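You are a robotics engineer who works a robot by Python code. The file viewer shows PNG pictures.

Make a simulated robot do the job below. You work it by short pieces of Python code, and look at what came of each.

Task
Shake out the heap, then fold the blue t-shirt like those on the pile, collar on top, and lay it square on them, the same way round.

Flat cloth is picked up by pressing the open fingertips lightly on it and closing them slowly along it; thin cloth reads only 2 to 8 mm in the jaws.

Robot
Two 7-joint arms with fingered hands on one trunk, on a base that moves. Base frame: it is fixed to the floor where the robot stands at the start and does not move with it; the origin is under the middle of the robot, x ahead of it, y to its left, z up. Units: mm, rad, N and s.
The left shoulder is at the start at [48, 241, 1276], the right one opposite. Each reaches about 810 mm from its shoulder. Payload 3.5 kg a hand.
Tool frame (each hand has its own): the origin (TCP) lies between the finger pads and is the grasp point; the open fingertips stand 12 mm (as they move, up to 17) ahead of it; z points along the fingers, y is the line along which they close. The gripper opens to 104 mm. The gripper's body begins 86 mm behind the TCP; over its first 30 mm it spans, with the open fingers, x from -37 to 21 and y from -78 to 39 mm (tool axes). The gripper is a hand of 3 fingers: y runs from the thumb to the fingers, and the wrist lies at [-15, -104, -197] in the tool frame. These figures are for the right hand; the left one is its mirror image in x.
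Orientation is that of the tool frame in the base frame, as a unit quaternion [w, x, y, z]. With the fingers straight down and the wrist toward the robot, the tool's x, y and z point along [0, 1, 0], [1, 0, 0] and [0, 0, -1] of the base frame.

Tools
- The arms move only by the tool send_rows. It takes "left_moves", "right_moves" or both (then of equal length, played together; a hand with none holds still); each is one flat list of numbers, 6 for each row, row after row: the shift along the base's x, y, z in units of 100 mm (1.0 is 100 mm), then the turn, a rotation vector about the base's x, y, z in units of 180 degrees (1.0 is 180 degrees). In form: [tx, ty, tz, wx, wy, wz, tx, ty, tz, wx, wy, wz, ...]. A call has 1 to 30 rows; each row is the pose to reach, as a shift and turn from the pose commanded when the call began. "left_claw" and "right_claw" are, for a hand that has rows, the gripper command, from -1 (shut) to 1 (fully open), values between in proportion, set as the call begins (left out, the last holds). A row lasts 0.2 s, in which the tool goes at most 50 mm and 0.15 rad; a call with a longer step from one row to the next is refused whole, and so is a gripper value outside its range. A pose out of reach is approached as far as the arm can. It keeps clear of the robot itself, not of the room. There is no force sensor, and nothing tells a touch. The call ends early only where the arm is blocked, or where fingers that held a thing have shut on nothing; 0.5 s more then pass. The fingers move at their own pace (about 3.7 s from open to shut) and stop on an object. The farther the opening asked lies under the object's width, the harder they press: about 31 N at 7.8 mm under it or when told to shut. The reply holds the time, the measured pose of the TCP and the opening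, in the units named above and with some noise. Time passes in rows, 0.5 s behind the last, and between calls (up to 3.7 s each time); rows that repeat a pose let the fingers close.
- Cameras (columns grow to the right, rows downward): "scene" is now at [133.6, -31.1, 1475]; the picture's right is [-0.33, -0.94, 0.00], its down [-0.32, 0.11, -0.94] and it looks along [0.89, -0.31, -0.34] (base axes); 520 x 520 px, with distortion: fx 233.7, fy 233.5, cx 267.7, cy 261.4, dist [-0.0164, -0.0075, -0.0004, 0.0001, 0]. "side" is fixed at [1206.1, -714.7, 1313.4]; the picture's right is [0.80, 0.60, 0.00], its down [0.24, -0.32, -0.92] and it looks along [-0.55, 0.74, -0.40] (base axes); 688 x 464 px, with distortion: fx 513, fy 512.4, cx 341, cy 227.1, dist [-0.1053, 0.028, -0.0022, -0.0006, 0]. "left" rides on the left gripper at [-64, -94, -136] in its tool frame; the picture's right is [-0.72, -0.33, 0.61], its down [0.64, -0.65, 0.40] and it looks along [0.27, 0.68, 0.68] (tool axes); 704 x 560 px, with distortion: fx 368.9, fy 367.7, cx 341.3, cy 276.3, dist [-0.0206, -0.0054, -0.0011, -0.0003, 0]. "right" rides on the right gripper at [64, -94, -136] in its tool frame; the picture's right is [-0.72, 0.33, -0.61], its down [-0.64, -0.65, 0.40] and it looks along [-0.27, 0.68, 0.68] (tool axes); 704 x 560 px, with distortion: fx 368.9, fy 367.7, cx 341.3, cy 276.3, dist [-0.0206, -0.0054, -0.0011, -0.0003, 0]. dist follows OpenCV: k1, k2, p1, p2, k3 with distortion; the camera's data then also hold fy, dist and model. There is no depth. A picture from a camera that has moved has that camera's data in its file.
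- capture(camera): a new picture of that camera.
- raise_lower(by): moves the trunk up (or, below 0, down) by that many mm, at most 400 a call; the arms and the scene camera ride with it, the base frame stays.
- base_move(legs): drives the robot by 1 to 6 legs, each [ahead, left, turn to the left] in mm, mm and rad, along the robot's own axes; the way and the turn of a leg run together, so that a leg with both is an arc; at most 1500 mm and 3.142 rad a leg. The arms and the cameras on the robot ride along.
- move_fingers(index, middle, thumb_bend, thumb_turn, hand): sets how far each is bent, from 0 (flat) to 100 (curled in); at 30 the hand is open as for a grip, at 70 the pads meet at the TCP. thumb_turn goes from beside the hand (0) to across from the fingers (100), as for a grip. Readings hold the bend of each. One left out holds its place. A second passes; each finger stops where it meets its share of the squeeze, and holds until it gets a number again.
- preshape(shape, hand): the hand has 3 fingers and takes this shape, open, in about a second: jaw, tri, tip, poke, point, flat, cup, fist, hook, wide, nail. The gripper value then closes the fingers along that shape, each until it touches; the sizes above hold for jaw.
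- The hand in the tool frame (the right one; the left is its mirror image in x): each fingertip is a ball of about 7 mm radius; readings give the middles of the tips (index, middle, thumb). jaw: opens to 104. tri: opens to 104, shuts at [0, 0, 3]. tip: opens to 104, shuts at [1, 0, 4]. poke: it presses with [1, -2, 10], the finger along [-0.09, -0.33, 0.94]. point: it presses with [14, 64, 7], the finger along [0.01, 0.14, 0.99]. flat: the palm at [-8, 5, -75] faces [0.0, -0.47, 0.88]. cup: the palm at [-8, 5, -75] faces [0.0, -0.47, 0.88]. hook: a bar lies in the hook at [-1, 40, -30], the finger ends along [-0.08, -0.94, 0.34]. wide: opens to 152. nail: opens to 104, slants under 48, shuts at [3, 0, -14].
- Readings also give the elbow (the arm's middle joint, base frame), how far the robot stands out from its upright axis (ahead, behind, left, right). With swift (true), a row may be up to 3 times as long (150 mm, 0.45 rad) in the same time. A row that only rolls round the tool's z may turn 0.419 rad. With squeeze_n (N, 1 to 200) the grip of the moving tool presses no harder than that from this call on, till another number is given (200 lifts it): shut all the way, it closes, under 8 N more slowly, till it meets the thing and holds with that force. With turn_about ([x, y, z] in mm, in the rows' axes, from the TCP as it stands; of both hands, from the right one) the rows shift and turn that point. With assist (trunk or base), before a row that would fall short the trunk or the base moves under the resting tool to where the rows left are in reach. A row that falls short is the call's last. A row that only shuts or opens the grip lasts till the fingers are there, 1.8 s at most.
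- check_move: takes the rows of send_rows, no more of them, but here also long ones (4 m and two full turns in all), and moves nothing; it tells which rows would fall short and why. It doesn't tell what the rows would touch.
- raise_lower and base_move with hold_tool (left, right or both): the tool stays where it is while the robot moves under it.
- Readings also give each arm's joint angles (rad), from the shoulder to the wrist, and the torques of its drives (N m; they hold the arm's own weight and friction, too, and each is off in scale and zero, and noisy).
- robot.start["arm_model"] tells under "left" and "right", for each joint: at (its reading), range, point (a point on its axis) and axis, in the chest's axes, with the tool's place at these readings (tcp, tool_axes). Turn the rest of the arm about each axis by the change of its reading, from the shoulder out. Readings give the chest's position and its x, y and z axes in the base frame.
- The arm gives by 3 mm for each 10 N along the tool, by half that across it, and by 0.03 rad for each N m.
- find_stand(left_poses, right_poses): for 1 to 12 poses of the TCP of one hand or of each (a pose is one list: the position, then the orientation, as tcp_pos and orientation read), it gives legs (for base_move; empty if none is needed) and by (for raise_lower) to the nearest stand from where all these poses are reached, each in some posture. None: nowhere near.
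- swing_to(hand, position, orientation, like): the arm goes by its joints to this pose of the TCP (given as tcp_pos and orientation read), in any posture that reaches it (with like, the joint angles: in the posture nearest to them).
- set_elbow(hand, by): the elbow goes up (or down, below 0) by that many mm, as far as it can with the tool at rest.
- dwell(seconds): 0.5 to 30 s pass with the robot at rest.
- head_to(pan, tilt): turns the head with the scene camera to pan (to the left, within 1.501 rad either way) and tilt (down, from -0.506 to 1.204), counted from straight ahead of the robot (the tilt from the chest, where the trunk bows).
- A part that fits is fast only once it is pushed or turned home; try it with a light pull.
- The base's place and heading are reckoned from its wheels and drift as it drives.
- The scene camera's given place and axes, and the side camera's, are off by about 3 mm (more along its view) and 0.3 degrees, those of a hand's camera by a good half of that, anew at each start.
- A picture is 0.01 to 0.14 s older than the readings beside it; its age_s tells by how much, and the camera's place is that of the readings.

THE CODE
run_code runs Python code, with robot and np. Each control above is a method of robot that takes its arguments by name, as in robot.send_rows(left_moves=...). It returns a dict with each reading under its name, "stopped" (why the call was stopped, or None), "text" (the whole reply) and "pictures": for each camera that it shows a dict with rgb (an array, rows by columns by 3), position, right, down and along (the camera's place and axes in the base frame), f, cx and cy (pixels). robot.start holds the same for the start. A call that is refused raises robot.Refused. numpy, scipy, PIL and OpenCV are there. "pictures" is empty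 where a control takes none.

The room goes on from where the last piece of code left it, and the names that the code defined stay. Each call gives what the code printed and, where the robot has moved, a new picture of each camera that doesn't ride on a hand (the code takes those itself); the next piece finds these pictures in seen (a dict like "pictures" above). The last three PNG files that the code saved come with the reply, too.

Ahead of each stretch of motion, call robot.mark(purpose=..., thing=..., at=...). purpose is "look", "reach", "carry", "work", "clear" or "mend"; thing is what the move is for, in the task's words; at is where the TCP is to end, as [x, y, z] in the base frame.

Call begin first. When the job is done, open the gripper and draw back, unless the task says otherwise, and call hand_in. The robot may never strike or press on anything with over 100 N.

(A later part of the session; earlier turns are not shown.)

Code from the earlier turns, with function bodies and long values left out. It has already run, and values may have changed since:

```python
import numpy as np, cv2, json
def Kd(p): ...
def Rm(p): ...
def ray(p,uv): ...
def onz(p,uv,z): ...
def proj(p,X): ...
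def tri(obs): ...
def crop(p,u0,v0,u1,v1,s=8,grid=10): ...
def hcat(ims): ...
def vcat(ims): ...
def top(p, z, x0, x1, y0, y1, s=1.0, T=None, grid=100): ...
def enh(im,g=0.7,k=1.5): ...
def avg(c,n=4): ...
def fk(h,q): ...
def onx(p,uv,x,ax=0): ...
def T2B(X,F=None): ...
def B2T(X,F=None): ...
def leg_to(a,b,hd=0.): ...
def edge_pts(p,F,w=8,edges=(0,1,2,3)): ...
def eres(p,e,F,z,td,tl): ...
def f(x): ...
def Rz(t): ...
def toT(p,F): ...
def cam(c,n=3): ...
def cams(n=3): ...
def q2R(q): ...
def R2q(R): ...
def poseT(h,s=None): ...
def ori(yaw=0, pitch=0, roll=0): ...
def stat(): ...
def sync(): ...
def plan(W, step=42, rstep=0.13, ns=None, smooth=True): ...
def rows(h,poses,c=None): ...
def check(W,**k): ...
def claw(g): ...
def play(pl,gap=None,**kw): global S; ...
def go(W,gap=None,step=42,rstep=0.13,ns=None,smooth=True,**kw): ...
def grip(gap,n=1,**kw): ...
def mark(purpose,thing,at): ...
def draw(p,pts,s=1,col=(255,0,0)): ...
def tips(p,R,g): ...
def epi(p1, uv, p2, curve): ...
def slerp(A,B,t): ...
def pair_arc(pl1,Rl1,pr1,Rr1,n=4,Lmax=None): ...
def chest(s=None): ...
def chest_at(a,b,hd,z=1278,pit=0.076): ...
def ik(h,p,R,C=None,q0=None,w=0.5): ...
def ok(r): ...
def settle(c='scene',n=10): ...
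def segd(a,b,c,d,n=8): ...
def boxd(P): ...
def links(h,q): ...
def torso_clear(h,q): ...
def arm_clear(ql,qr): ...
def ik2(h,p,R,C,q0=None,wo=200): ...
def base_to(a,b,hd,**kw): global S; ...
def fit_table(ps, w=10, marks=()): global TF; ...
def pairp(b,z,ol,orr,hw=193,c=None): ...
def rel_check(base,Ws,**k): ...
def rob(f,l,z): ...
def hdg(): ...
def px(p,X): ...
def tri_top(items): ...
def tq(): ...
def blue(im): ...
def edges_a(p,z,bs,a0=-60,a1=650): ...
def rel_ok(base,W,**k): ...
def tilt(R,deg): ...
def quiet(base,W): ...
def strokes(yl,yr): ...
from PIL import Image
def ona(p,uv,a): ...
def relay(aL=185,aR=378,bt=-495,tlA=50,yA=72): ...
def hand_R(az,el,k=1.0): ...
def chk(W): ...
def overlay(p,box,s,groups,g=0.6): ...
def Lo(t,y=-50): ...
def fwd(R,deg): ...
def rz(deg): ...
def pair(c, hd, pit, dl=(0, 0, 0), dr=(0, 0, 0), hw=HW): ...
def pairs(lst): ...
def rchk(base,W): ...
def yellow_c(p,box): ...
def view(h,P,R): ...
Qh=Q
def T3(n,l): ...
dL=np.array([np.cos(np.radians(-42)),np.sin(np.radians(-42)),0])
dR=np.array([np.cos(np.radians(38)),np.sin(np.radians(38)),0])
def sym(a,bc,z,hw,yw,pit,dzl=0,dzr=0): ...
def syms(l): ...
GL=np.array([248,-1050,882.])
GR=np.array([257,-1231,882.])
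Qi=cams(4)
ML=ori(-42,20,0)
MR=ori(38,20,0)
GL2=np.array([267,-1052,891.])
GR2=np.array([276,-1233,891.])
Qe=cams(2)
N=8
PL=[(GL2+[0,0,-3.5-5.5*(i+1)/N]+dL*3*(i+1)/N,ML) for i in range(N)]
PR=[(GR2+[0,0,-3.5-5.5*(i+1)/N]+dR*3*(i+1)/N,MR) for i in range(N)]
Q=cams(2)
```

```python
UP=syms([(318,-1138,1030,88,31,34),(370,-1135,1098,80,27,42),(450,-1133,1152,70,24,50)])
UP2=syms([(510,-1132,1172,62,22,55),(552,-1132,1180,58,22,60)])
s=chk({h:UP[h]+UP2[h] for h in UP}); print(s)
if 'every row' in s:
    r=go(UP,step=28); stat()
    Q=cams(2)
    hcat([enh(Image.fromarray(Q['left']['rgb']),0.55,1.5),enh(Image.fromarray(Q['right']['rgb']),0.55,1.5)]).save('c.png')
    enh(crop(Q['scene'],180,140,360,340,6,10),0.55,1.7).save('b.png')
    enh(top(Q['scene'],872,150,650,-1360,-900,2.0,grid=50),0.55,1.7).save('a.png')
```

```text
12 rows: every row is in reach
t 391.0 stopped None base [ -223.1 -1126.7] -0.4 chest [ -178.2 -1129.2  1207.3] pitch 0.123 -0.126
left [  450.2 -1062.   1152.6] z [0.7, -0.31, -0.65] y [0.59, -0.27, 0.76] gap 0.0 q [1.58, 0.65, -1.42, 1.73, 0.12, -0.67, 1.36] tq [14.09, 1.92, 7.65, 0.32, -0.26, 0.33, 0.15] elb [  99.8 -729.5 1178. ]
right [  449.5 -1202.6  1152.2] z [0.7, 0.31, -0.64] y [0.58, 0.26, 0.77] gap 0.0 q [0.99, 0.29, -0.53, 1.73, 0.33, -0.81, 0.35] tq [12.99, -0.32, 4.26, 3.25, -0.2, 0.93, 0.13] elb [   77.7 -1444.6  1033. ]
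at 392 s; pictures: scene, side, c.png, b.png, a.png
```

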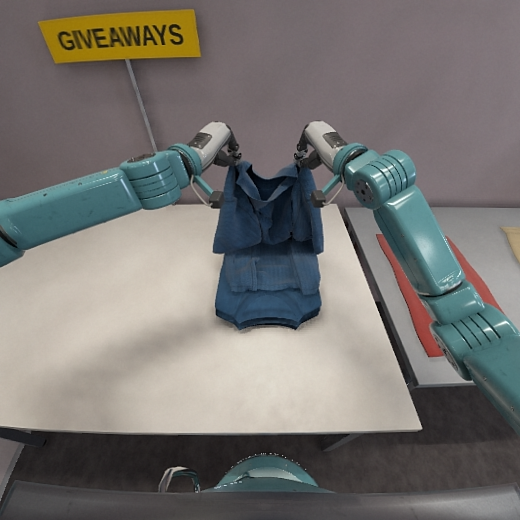

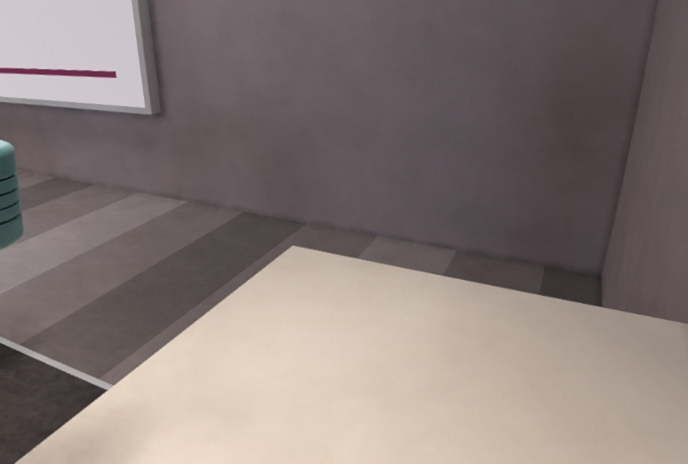

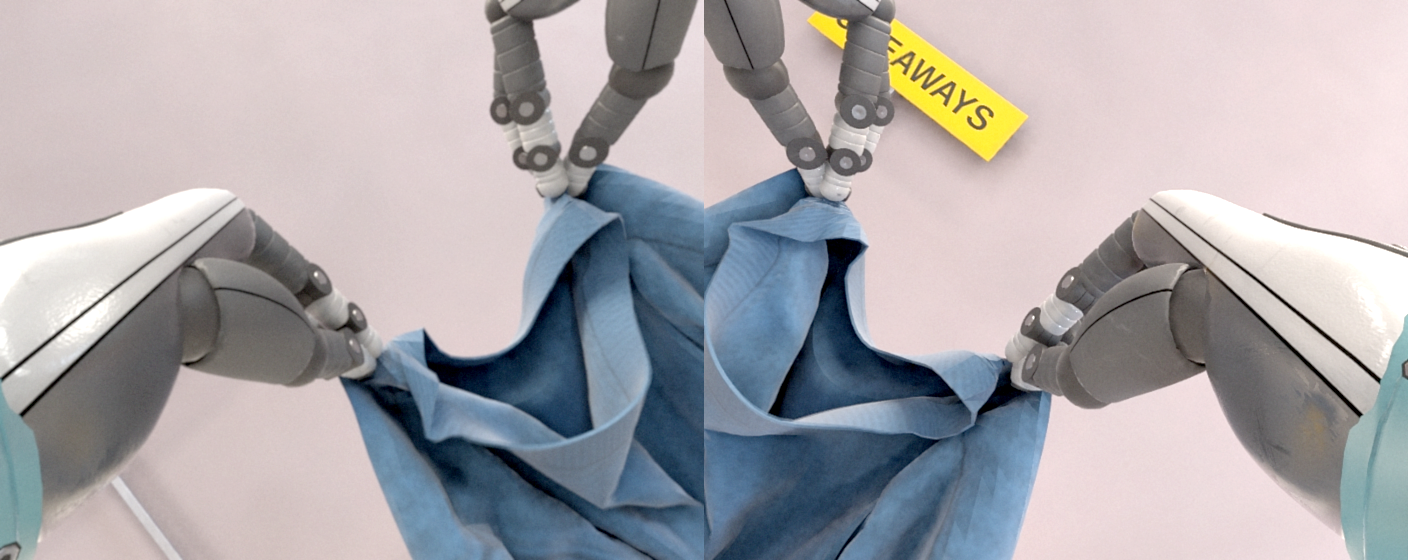

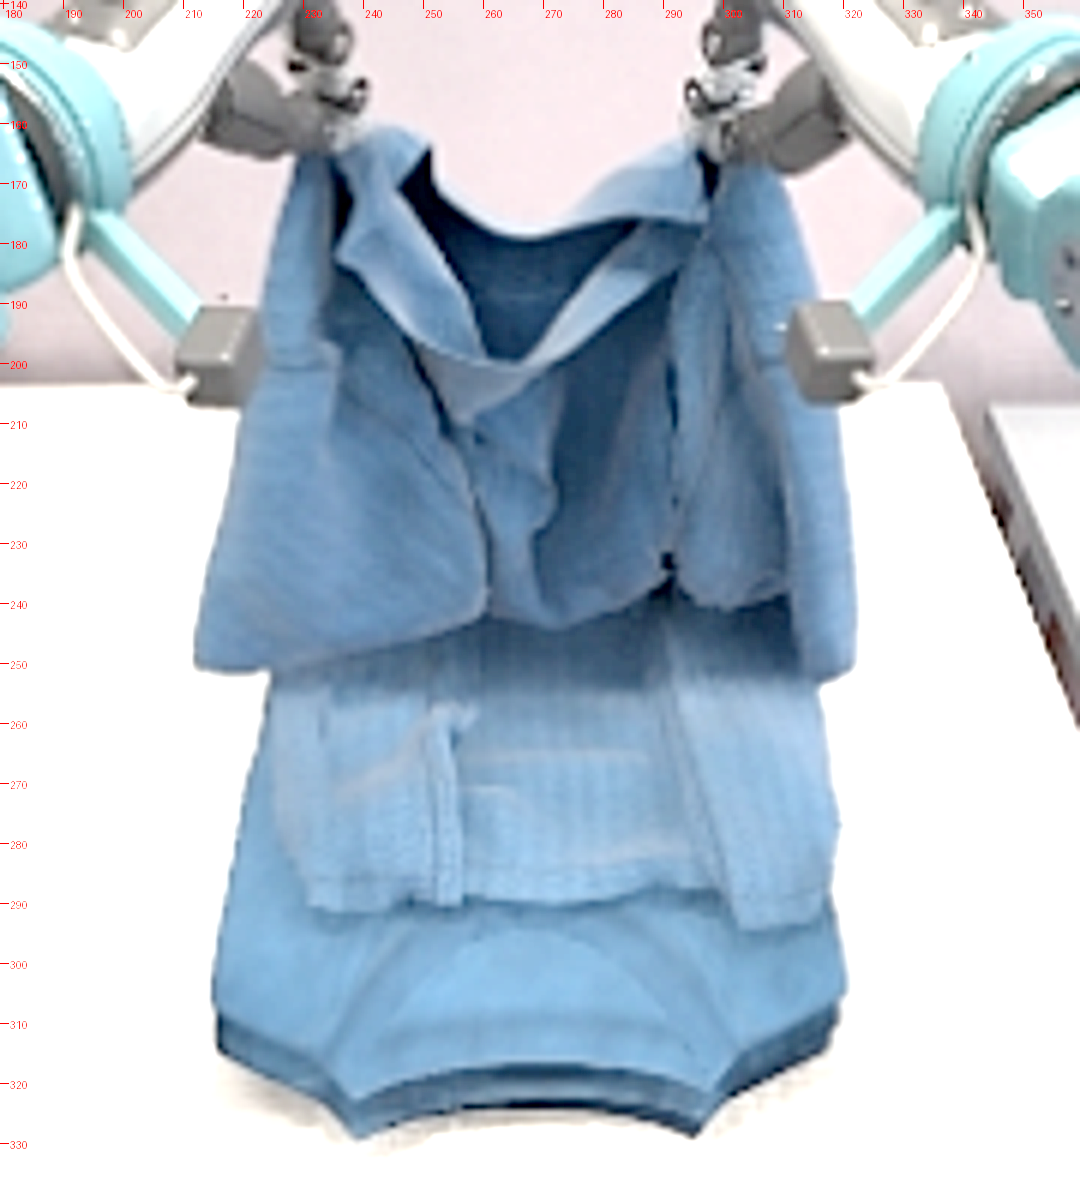

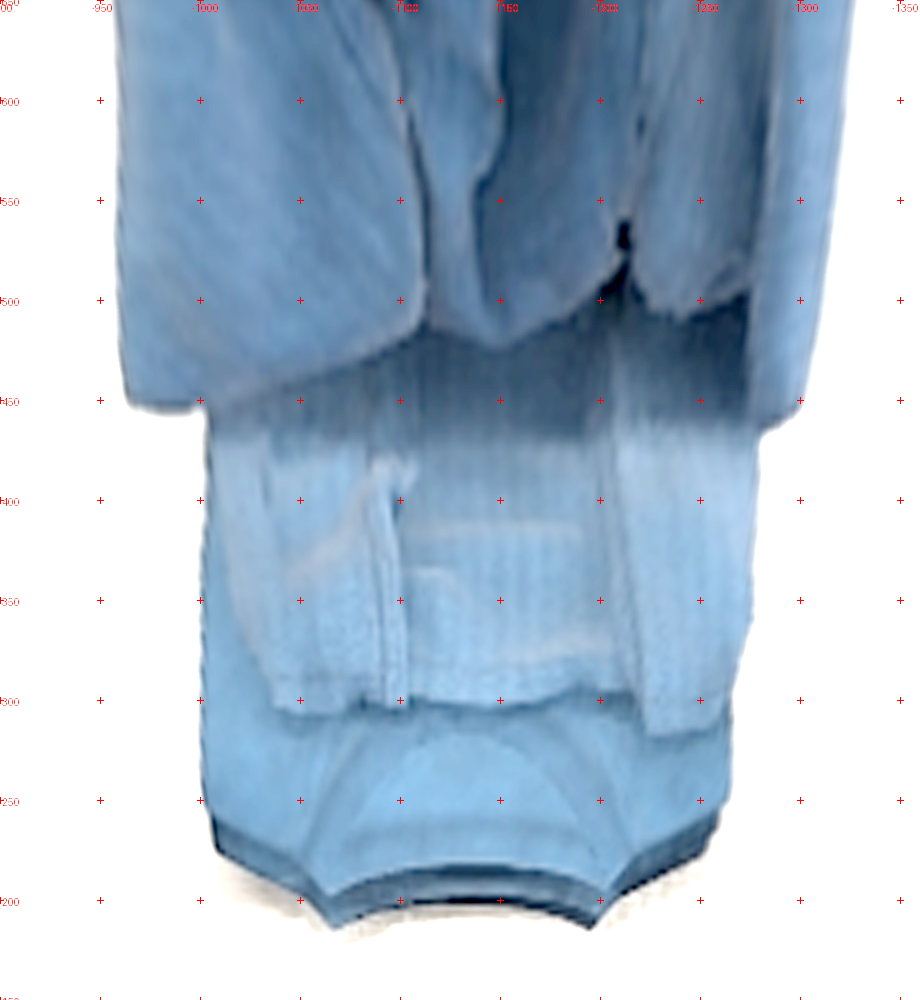

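```python
def HL(p,yw,pt): return (np.array(p,float),ori(-yw,pt,0))
def HR(p,yw,pt): return (np.array(p,float),ori(yw,pt,0))
S1={'left':[HL([505,-1060,1176],23,55),HL([552,-1060,1182],22,60)],'right':[HR([508,-1172,1176],24,55),HR([560,-1140,1180],24,61)]}
S2={'left':[HL([558,-1066,1182],22,61),HL([562,-1090,1182],23,62),HL([562,-1120,1181],24,62)],'right':[HR([550,-1140,1146],25,60),HR([515,-1152,1122],26,56),HR([490,-1176,1108],27,53)]}
S3={'left':[HL([550,-1122,1146],24,60),HL([505,-1120,1118],25,55),HL([442,-1112,1078],27,48)],'right':[HR([485,-1190,1104],27,52),HR([470,-1194,1096],27,50),HR([440,-1194,1078],28,47)]}
S4={'left':[HL([380,-1100,1032],30,41),HL([332,-1085,980],33,34),HL([296,-1062,930],37,27),HL([272,-1042,892],40,22)],'right':[HR([380,-1196,1032],30,41),HR([332,-1205,980],33,34),HR([298,-1220,930],36,27),HR([274,-1232,892],38,22)]}
print(chk({h:S1[h]+S2[h]+S3[h] for h in S1}))
s=chk(S1)
if 'every row' in s:
    r=go(S1,step=18); stat()
    Q=cams(4)
    enh(crop(Q['scene'],190,140,350,300,7,10),0.55,1.7).save('b.png')
    enh(top(Q['scene'],890,250,700,-1360,-900,2.0,grid=50),0.55,1.7).save('a.png')
    hcat([enh(Image.fromarray(Q['left']['rgb']),0.55,1.5),enh(Image.fromarray(Q['right']['rgb']),0.55,1.5)]).save('c.png')
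```

```text
13 rows: every row is in reach
t 394.4 stopped None base [ -223.1 -1126.7] -0.4 chest [ -177.9 -1129.2  1206.8] pitch 0.123 -0.127
left [  552.8 -1059.6  1181.9] z [0.8, -0.33, -0.5] y [0.46, -0.19, 0.87] gap 0.0 q [1.48, 0.4, -1.22, 1.18, -0.2, -0.34, 1.44] tq [16.39, 1.6, 6.66, 1.56, -0.09, 0.07, 0.16] elb [ 127.4 -797.9 1152. ]
right [  559.8 -1139.7  1179.7] z [0.8, 0.35, -0.49] y [0.44, 0.2, 0.87] gap 0.0 q [1.25, 0.01, -0.56, 1.0, 0.26, -0.29, 0.27] tq [15.64, -1.54, 3.24, 4.84, -0.03, 0.89, 0.1] elb [  122.6 -1357.8  1095. ]
at 396 s; pictures: scene, side, b.png, a.png, c.png
```

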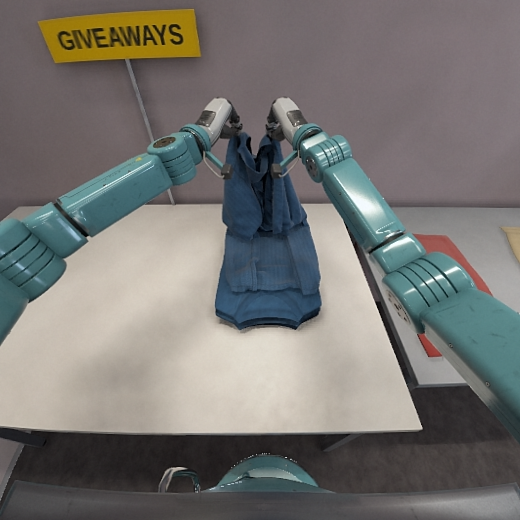

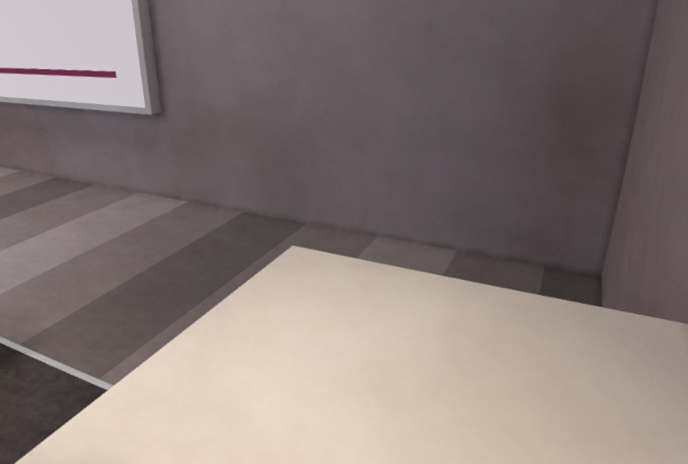

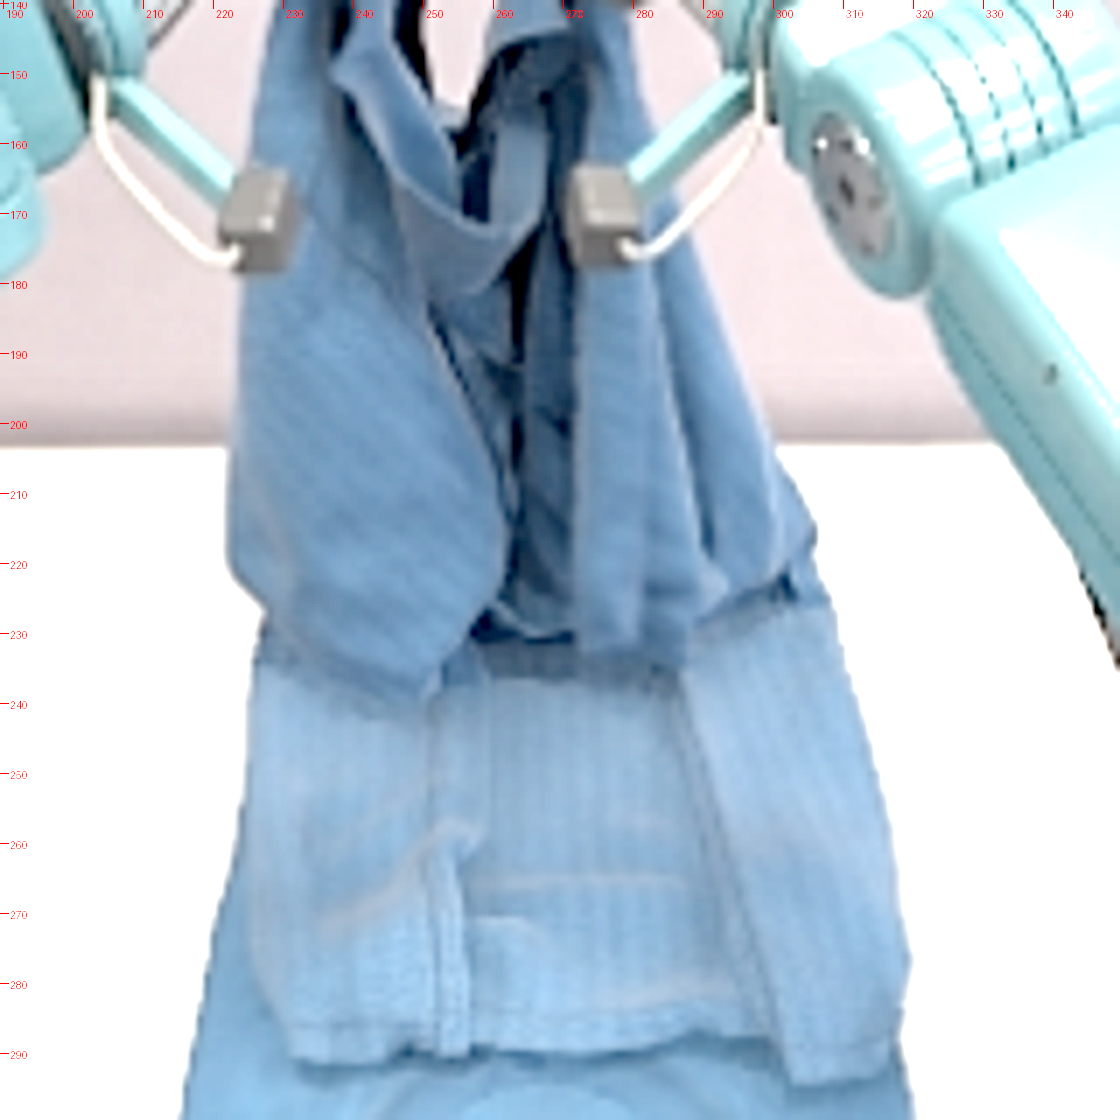

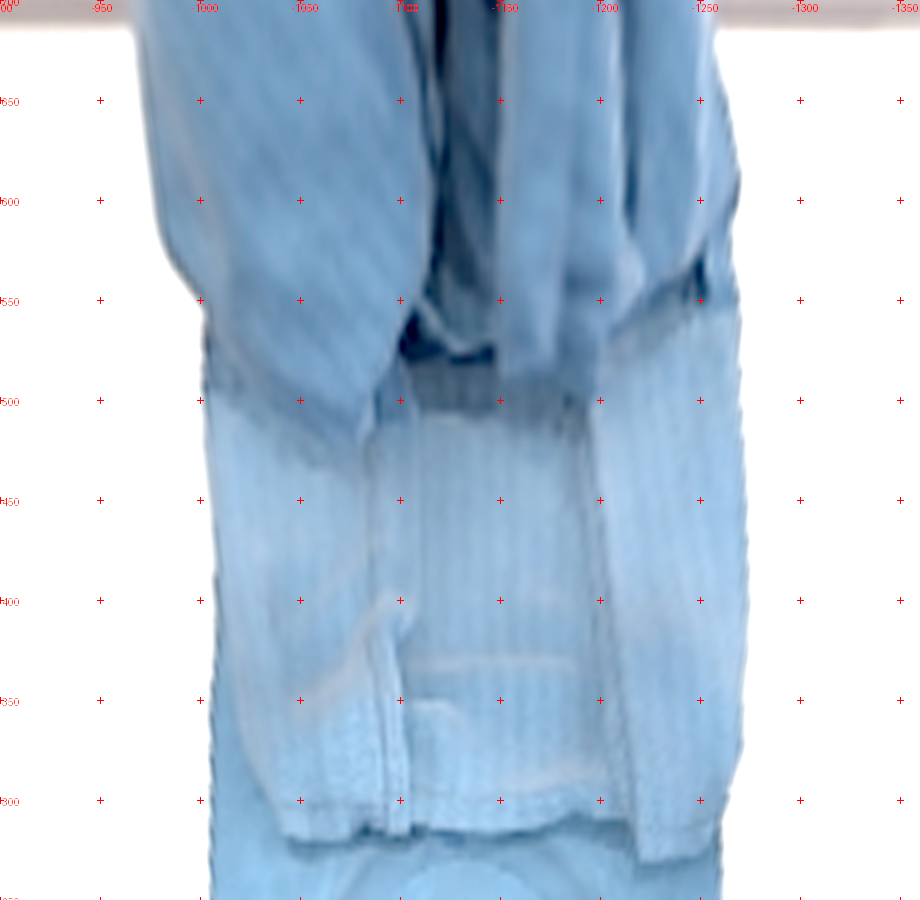

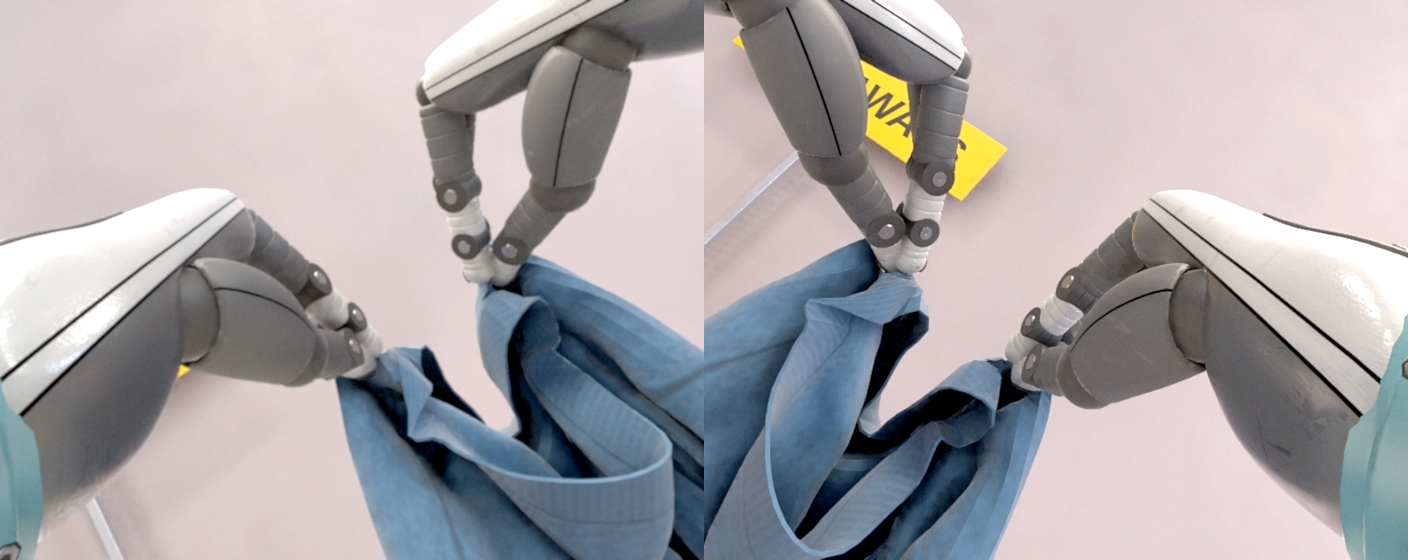

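```python
S2={'left':[HL([558,-1066,1183],22,61),HL([562,-1090,1184],23,62),HL([562,-1122,1183],24,62)],'right':[HR([552,-1142,1150],25,60),HR([520,-1156,1126],26,56),HR([494,-1180,1112],27,53)]}
s=chk(S2); print(s)
if 'every row' in s:
    r=go(S2,step=14); stat()
    Q=cams(4)
    enh(crop(Q['scene'],190,140,350,300,7,10),0.55,1.7).save('b.png')
    enh(top(Q['scene'],890,250,700,-1360,-900,2.0,grid=50),0.55,1.7).save('a.png')
```

```text
4 rows: every row is in reach
t 398.0 stopped None base [ -223.1 -1126.7] -0.4 chest [ -178. -1129.  1207.] pitch 0.123 -0.126
left [  562.1 -1121.7  1183.2] z [0.81, -0.36, -0.47] y [0.43, -0.19, 0.88] gap 0.0 q [1.47, 0.2, -1.16, 1.0, -0.37, -0.29, 1.5] tq [17.11, 1.12, 5.77, 1.67, 0.03, 0.19, 0.1] elb [ 139.1 -855.4 1147. ]
right [  493.8 -1179.9  1111.6] z [0.72, 0.36, -0.6] y [0.53, 0.27, 0.8] gap 0.0 q [1.02, 0.26, -0.63, 1.44, 0.36, -0.5, 0.33] tq [14.27, 0.27, 3.96, 3.79, 0.09, 0.9, 0.14] elb [   86.1 -1431.2  1038. ]
at 399 s; pictures: scene, side, b.png, a.png
```

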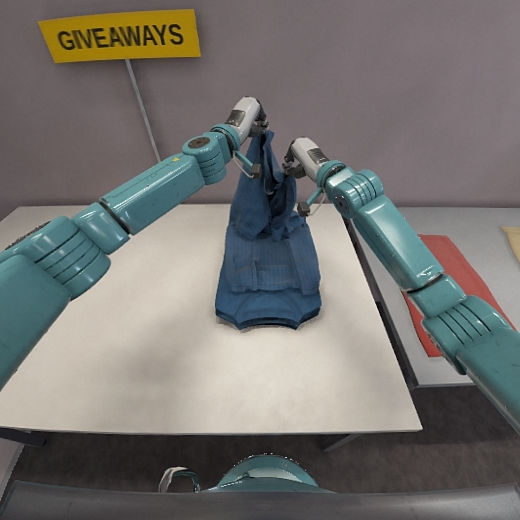

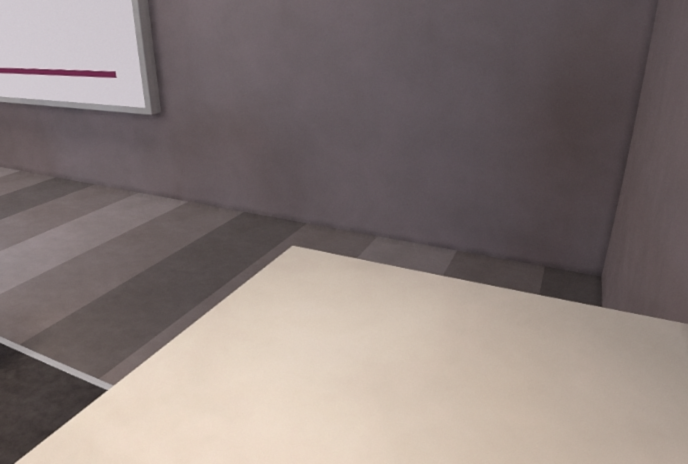

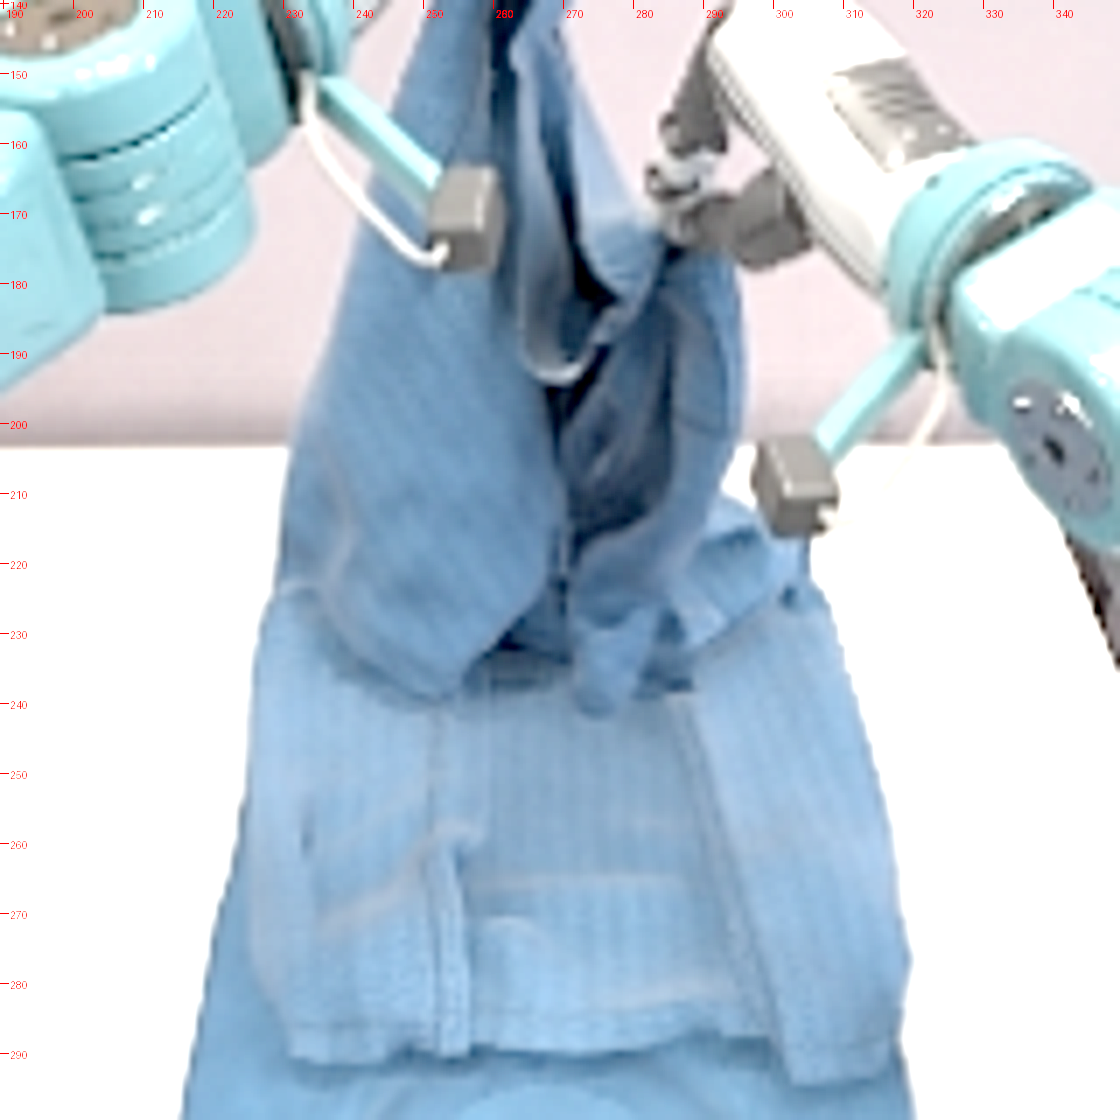

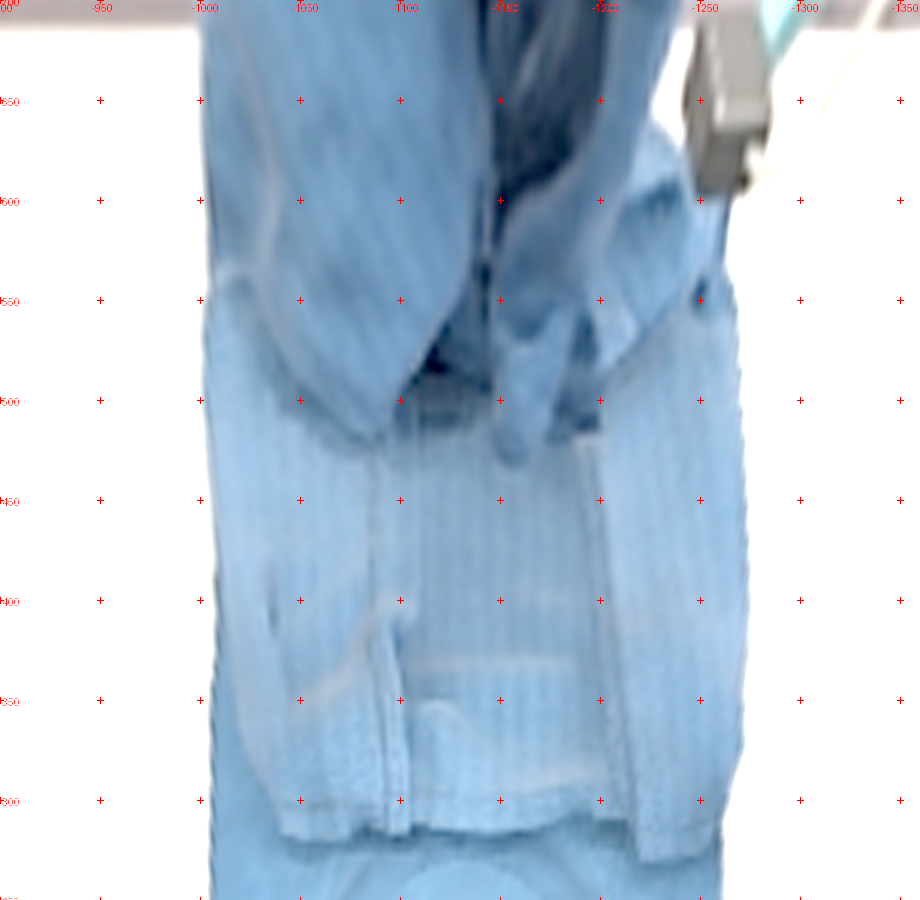

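```python
S3={'left':[HL([550,-1122,1146],24,60),HL([505,-1118,1116],25,55),HL([442,-1108,1074],27,48),HL([382,-1096,1028],29,41),HL([334,-1080,978],31,34)],
    'right':[HR([488,-1190,1106],27,52),HR([472,-1196,1096],27,50),HR([440,-1196,1074],28,47),HR([382,-1198,1028],29,41),HR([334,-1206,978],31,34)]}
s=chk(S3); print(s)
if 'every row' in s:
    mark('mend','sleeves of the blue t-shirt: lay the top half over them',[270,-1232,888])
    r=go(S3,step=20); stat()
    Q=cams(3)
    enh(crop(Q['scene'],190,180,350,340,7,10),0.55,1.7).save('b.png')
    hcat([enh(Image.fromarray(Q['left']['rgb']),0.55,1.5),enh(Image.fromarray(Q['right']['rgb']),0.55,1.5)]).save('c.png')
```

```text
9 rows: every row is in reach
t 402.9 stopped None base [ -223.1 -1126.7] -0.4 chest [ -177.7 -1129.2  1206.7] pitch 0.123 -0.127
left [  334.5 -1079.4   977.9] z [0.48, -0.29, -0.83] y [0.71, -0.43, 0.56] gap 0.0 q [1.29, 0.74, -1.5, 2.01, 0.06, -0.77, 1.3] tq [12.47, 2.46, 6.66, 1.82, -0.22, 0.24, 0.1] elb [  67.2 -707.1 1110. ]
right [  334.  -1206.3   977.5] z [0.48, 0.28, -0.83] y [0.71, 0.42, 0.56] gap 0.0 q [0.63, 0.52, -0.66, 2.02, 0.36, -0.85, 0.41] tq [9.63, 1.13, 4.45, 4.3, -0.2, 0.72, 0.18] elb [   -9.3 -1505.7   979. ]
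at 403 s; pictures: scene, side, b.png, c.png
```

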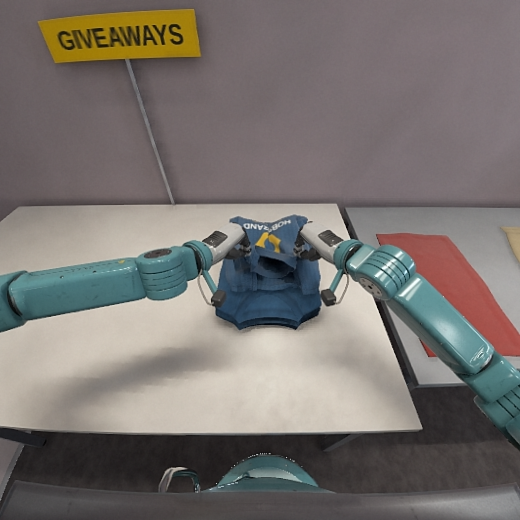

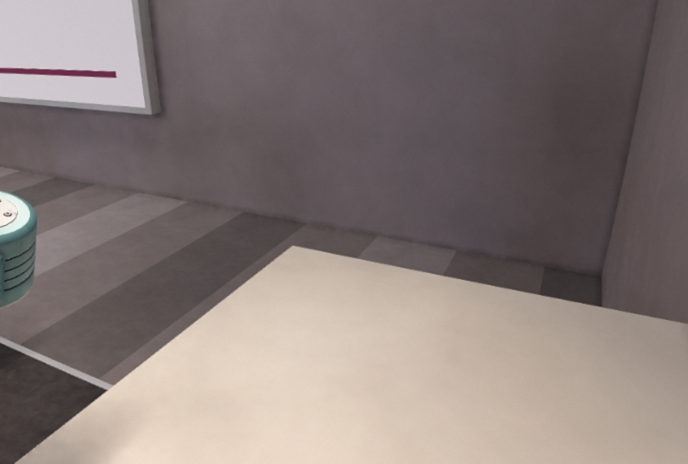

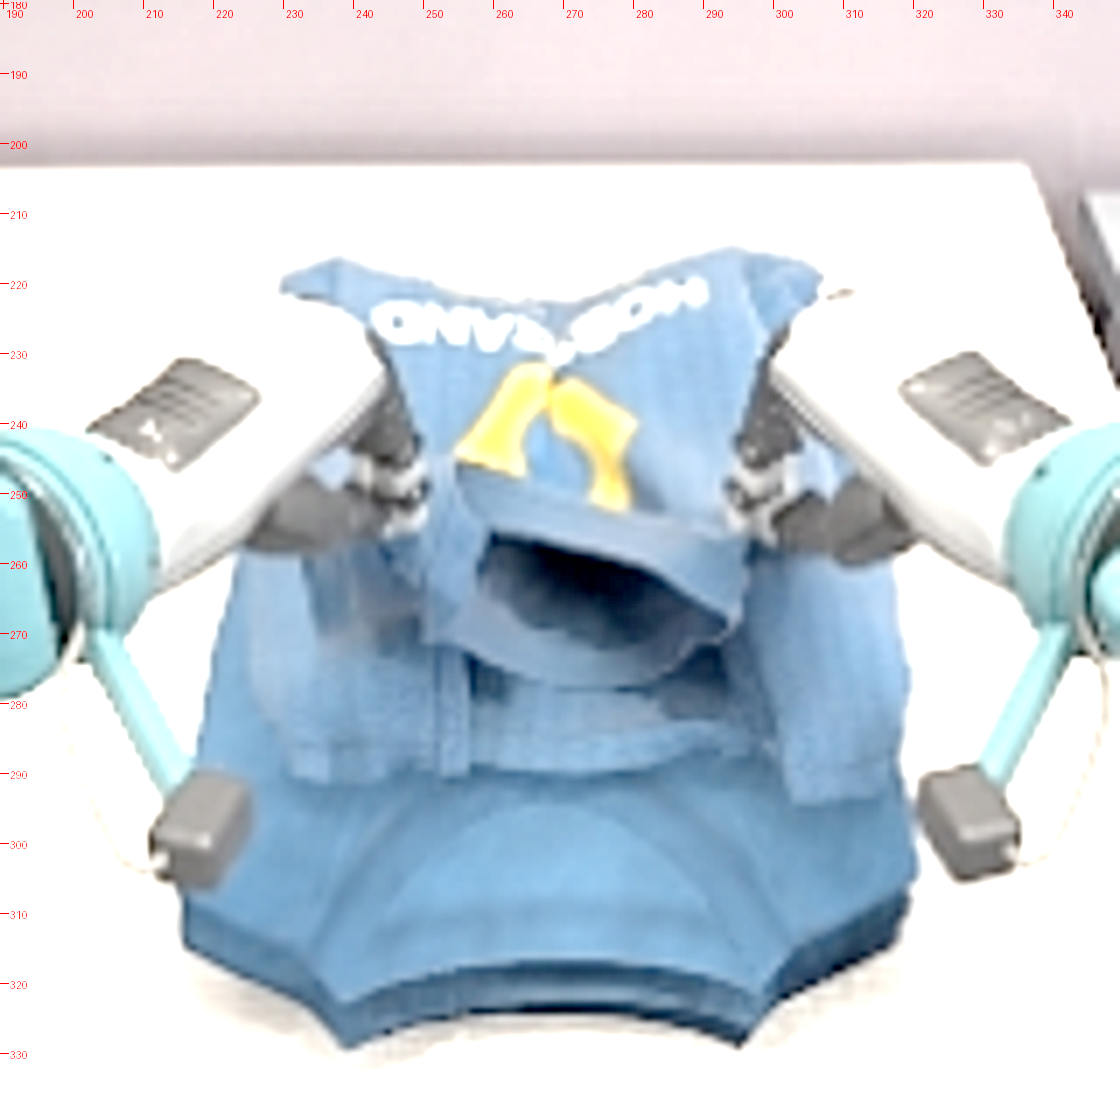

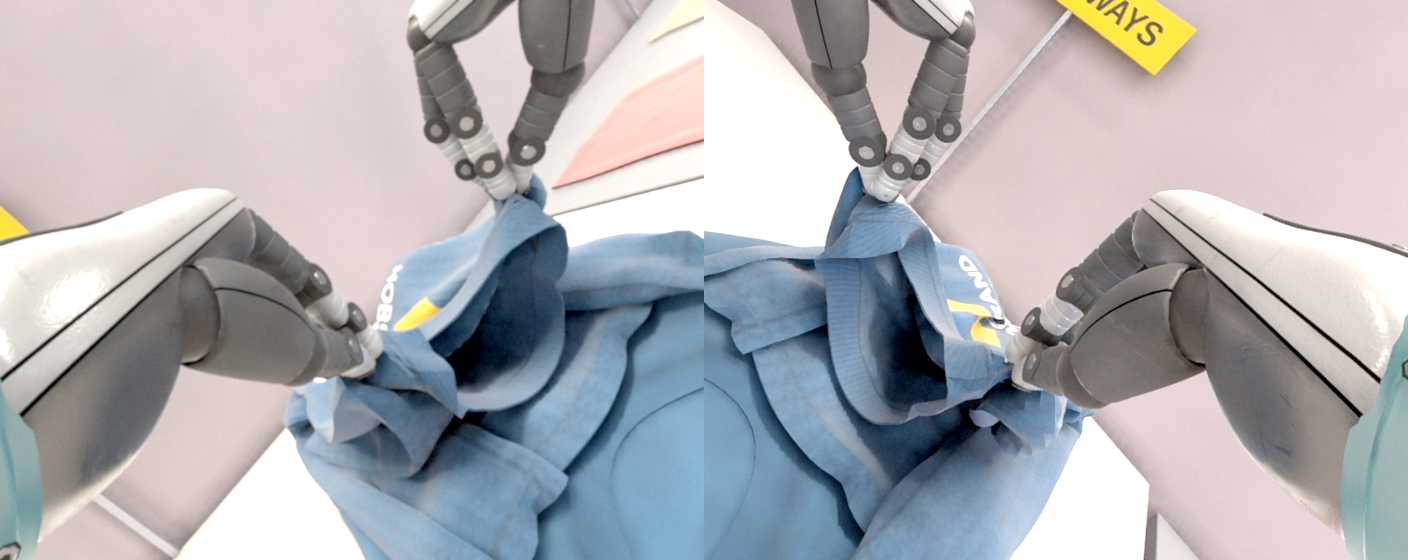

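```python
S4={'left':[HL([304,-1056,966],33,31),HL([280,-1042,944],35,27),HL([268,-1039,915],37,23)],'right':[HR([306,-1220,966],32,31),HR([283,-1230,944],34,27),HR([271,-1232,915],35,23)]}
s=chk(S4); print(s)
if 'every row' in s:
    r=go(S4,step=14); stat()
    Q=cams(3)
    enh(crop(Q['scene'],190,190,350,340,7,10),0.55,1.7).save('b.png')
    enh(top(Q['scene'],895,150,650,-1360,-900,2.0,grid=50),0.55,1.7).save('a.png')
    hcat([enh(Image.fromarray(Q['left']['rgb']),0.55,1.5),enh(Image.fromarray(Q['right']['rgb']),0.55,1.5)]).save('c.png')
```

```text
3 rows: every row is in reach
t 405.5 stopped None base [ -223.1 -1126.7] -0.4 chest [ -177.9 -1129.1  1206.9] pitch 0.123 -0.127
left [  268.3 -1038.4   914.7] z [0.32, -0.24, -0.92] y [0.73, -0.55, 0.39] gap 0.0 q [1.29, 0.91, -1.64, 2.13, 0.18, -0.68, 1.19] tq [10.66, 3.93, 6.2, 1.29, -0.12, 0.29, 0.1] elb [  35.  -670.4 1119. ]
right [  270.6 -1231.3   914.8] z [0.32, 0.22, -0.92] y [0.75, 0.53, 0.39] gap 0.0 q [0.52, 0.67, -0.7, 2.13, 0.48, -0.9, 0.37] tq [7.99, 3.06, 4.66, 3.63, -0.15, 0.58, 0.03] elb [  -44.5 -1544.5   985. ]
at 406 s; pictures: scene, side, b.png, a.png, c.png
```

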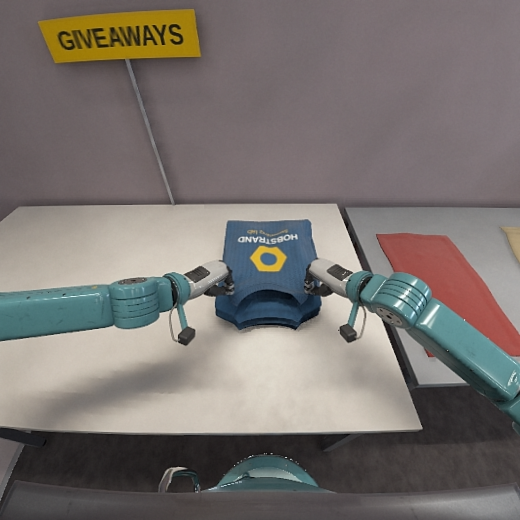

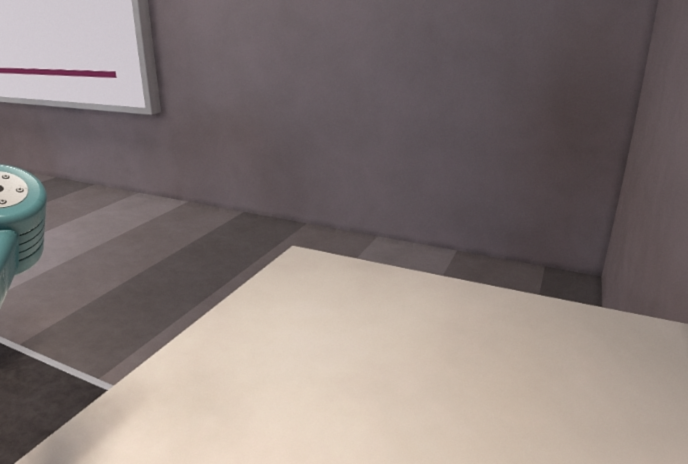

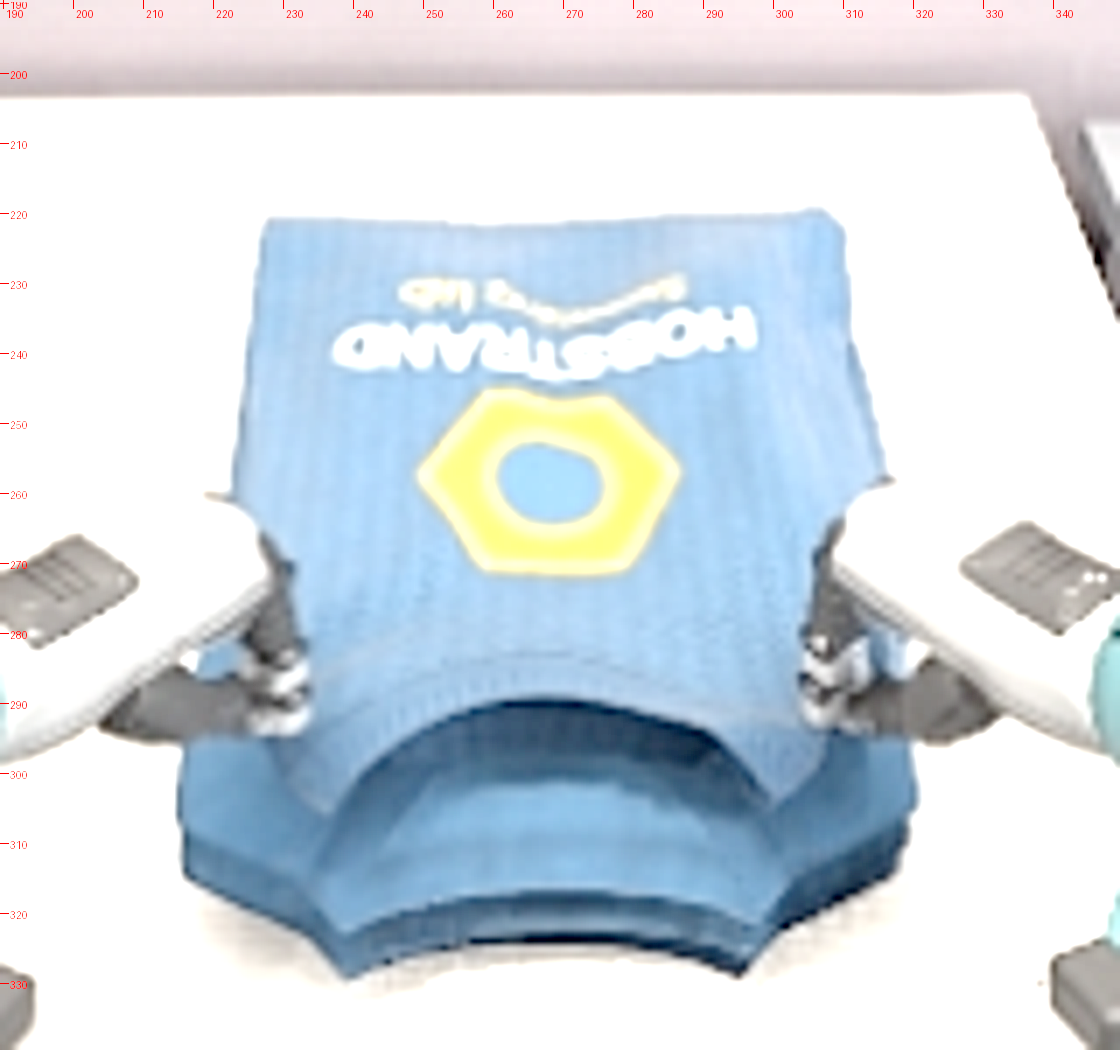

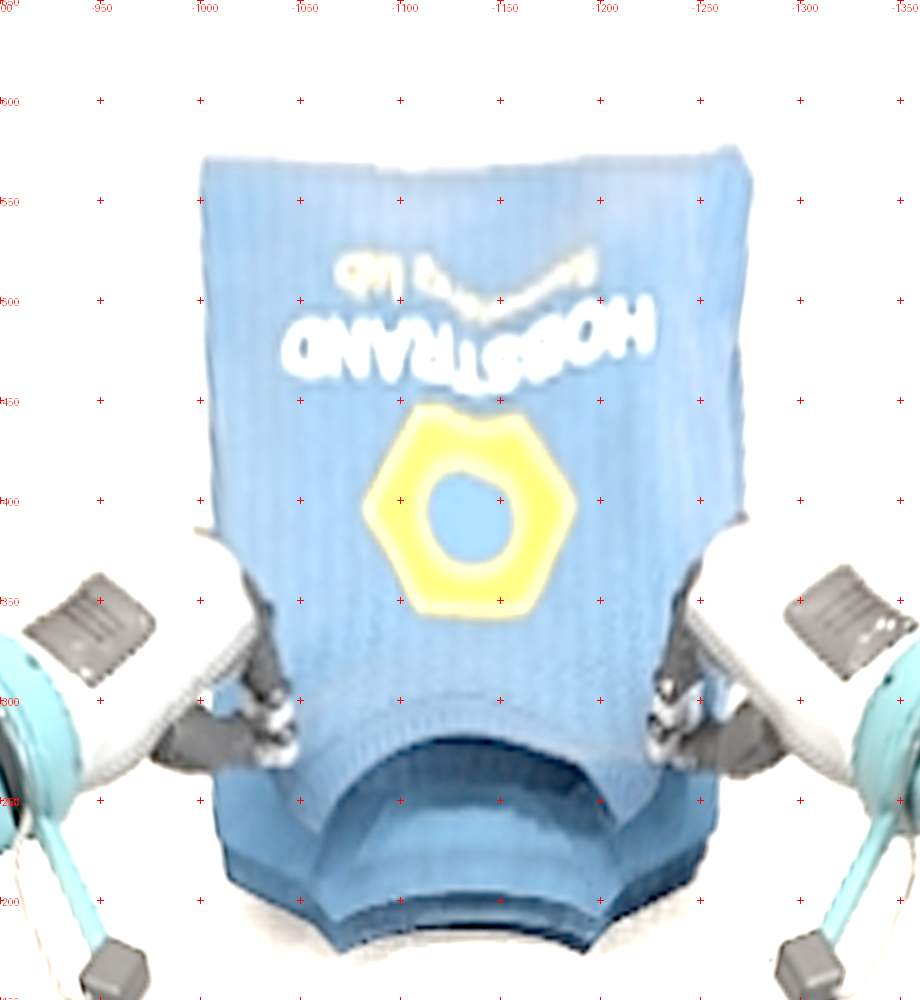

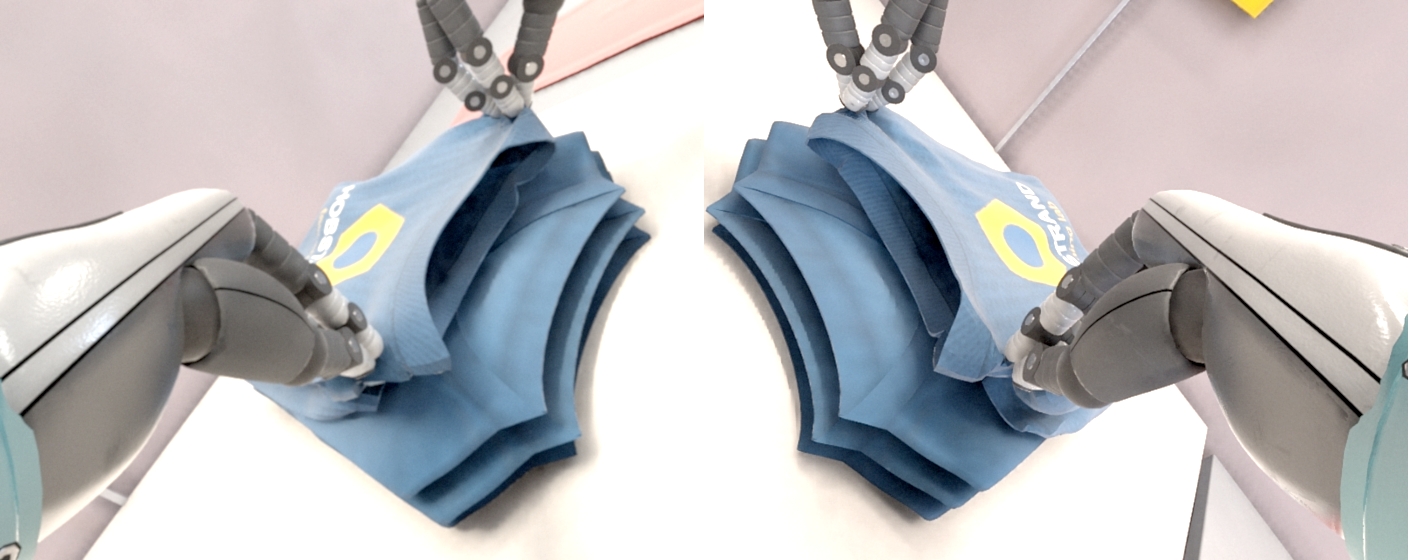

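```python
S5={'left':[HL([257,-1038,912],37,22),HL([258,-1038,900],37,20),HL([263,-1038,891],37,18),HL([267,-1039,886],37,16)],'right':[HR([260,-1230,912],35,22),HR([261,-1230,900],35,20),HR([266,-1230,891],35,18),HR([270,-1229,886],35,16)]}
r=go(S5,step=8); stat()
Qe=cams(2)
mark('clear','folded blue t-shirt on the pile',[245,-1400,975])
(pl,Rl),(pr,Rr)=S5['left'][-1],S5['right'][-1]
yl=Rl[:,1]*[1,1,0]; yr_=Rr[:,1]*[1,1,0]
N=5
PL=[(pl-yl*6*(i+1)/N+[0,0,1.4*(i+1)],Rl) for i in range(N)]; PR=[(pr-yr_*6*(i+1)/N+[0,0,1.4*(i+1)],Rr) for i in range(N)]
PL+=[(PL[-1][0]+(-yl*6+np.array([0,0,9.]))*k,Rl) for k in (1,2.5,4.5)]; PR+=[(PR[-1][0]+(-yr_*6+np.array([0,0,9.]))*k,Rr) for k in (1,2.5,4.5)]
r=play({'left':PL,'right':PR},gap={'left':40,'right':40}); stat()
Q=cams(3)
enh(crop(Q['scene'],190,190,350,340,7,10),0.55,1.7).save('b.png')
hcat([enh(Image.fromarray(Qe['left']['rgb']),0.55,1.5),enh(Image.fromarray(Qe['right']['rgb']),0.55,1.5)]).save('a.png')
hcat([enh(Image.fromarray(Q['left']['rgb']),0.55,1.5),enh(Image.fromarray(Q['right']['rgb']),0.55,1.5)]).save('c.png')
```

```text
t 407.7 stopped None base [ -223.1 -1126.7] -0.4 chest [ -178.3 -1129.1  1207.3] pitch 0.123 -0.126
left [  267.4 -1038.    886.5] z [0.22, -0.16, -0.96] y [0.77, -0.58, 0.28] gap 0.0 q [1.35, 0.84, -1.73, 2.05, 0.32, -0.7, 1.13] tq [10.52, 2.63, 6.24, 0.94, -0.2, 0.3, 0.1] elb [  52.3 -683.9 1126. ]
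right [  269.6 -1229.2   886.2] z [0.23, 0.16, -0.96] y [0.79, 0.55, 0.28] gap 0.0 q [0.57, 0.63, -0.75, 2.05, 0.5, -0.99, 0.35] tq [8.07, 2.57, 4.76, 3.79, -0.2, 0.46, 0.09] elb [  -31.2 -1532.3   984. ]
t 409.9 stopped None base [ -223.1 -1126.7] -0.4 chest [ -177.8 -1129.2  1207.2] pitch 0.123 -0.127
left [  242.4 -1019.    933.6] z [0.22, -0.16, -0.96] y [0.77, -0.58, 0.28] gap 40.3 q [1.44, 0.97, -1.71, 2.24, 0.44, -0.77, 1.08] tq [10.27, 2.09, 6.14, 1.49, -0.16, 0.37, 0.15] elb [  32.  -657.3 1152. ]
right [  243.4 -1246.7   933.4] z [0.23, 0.16, -0.96] y [0.79, 0.55, 0.28] gap 39.8 q [0.58, 0.72, -0.68, 2.24, 0.58, -1.11, 0.41] tq [8.29, 3.0, 4.7, 3.06, -0.05, 0.6, 0.06] elb [  -36.1 -1556.8  1001. ]
at 410 s; pictures: scene, side, b.png, a.png, c.png
```

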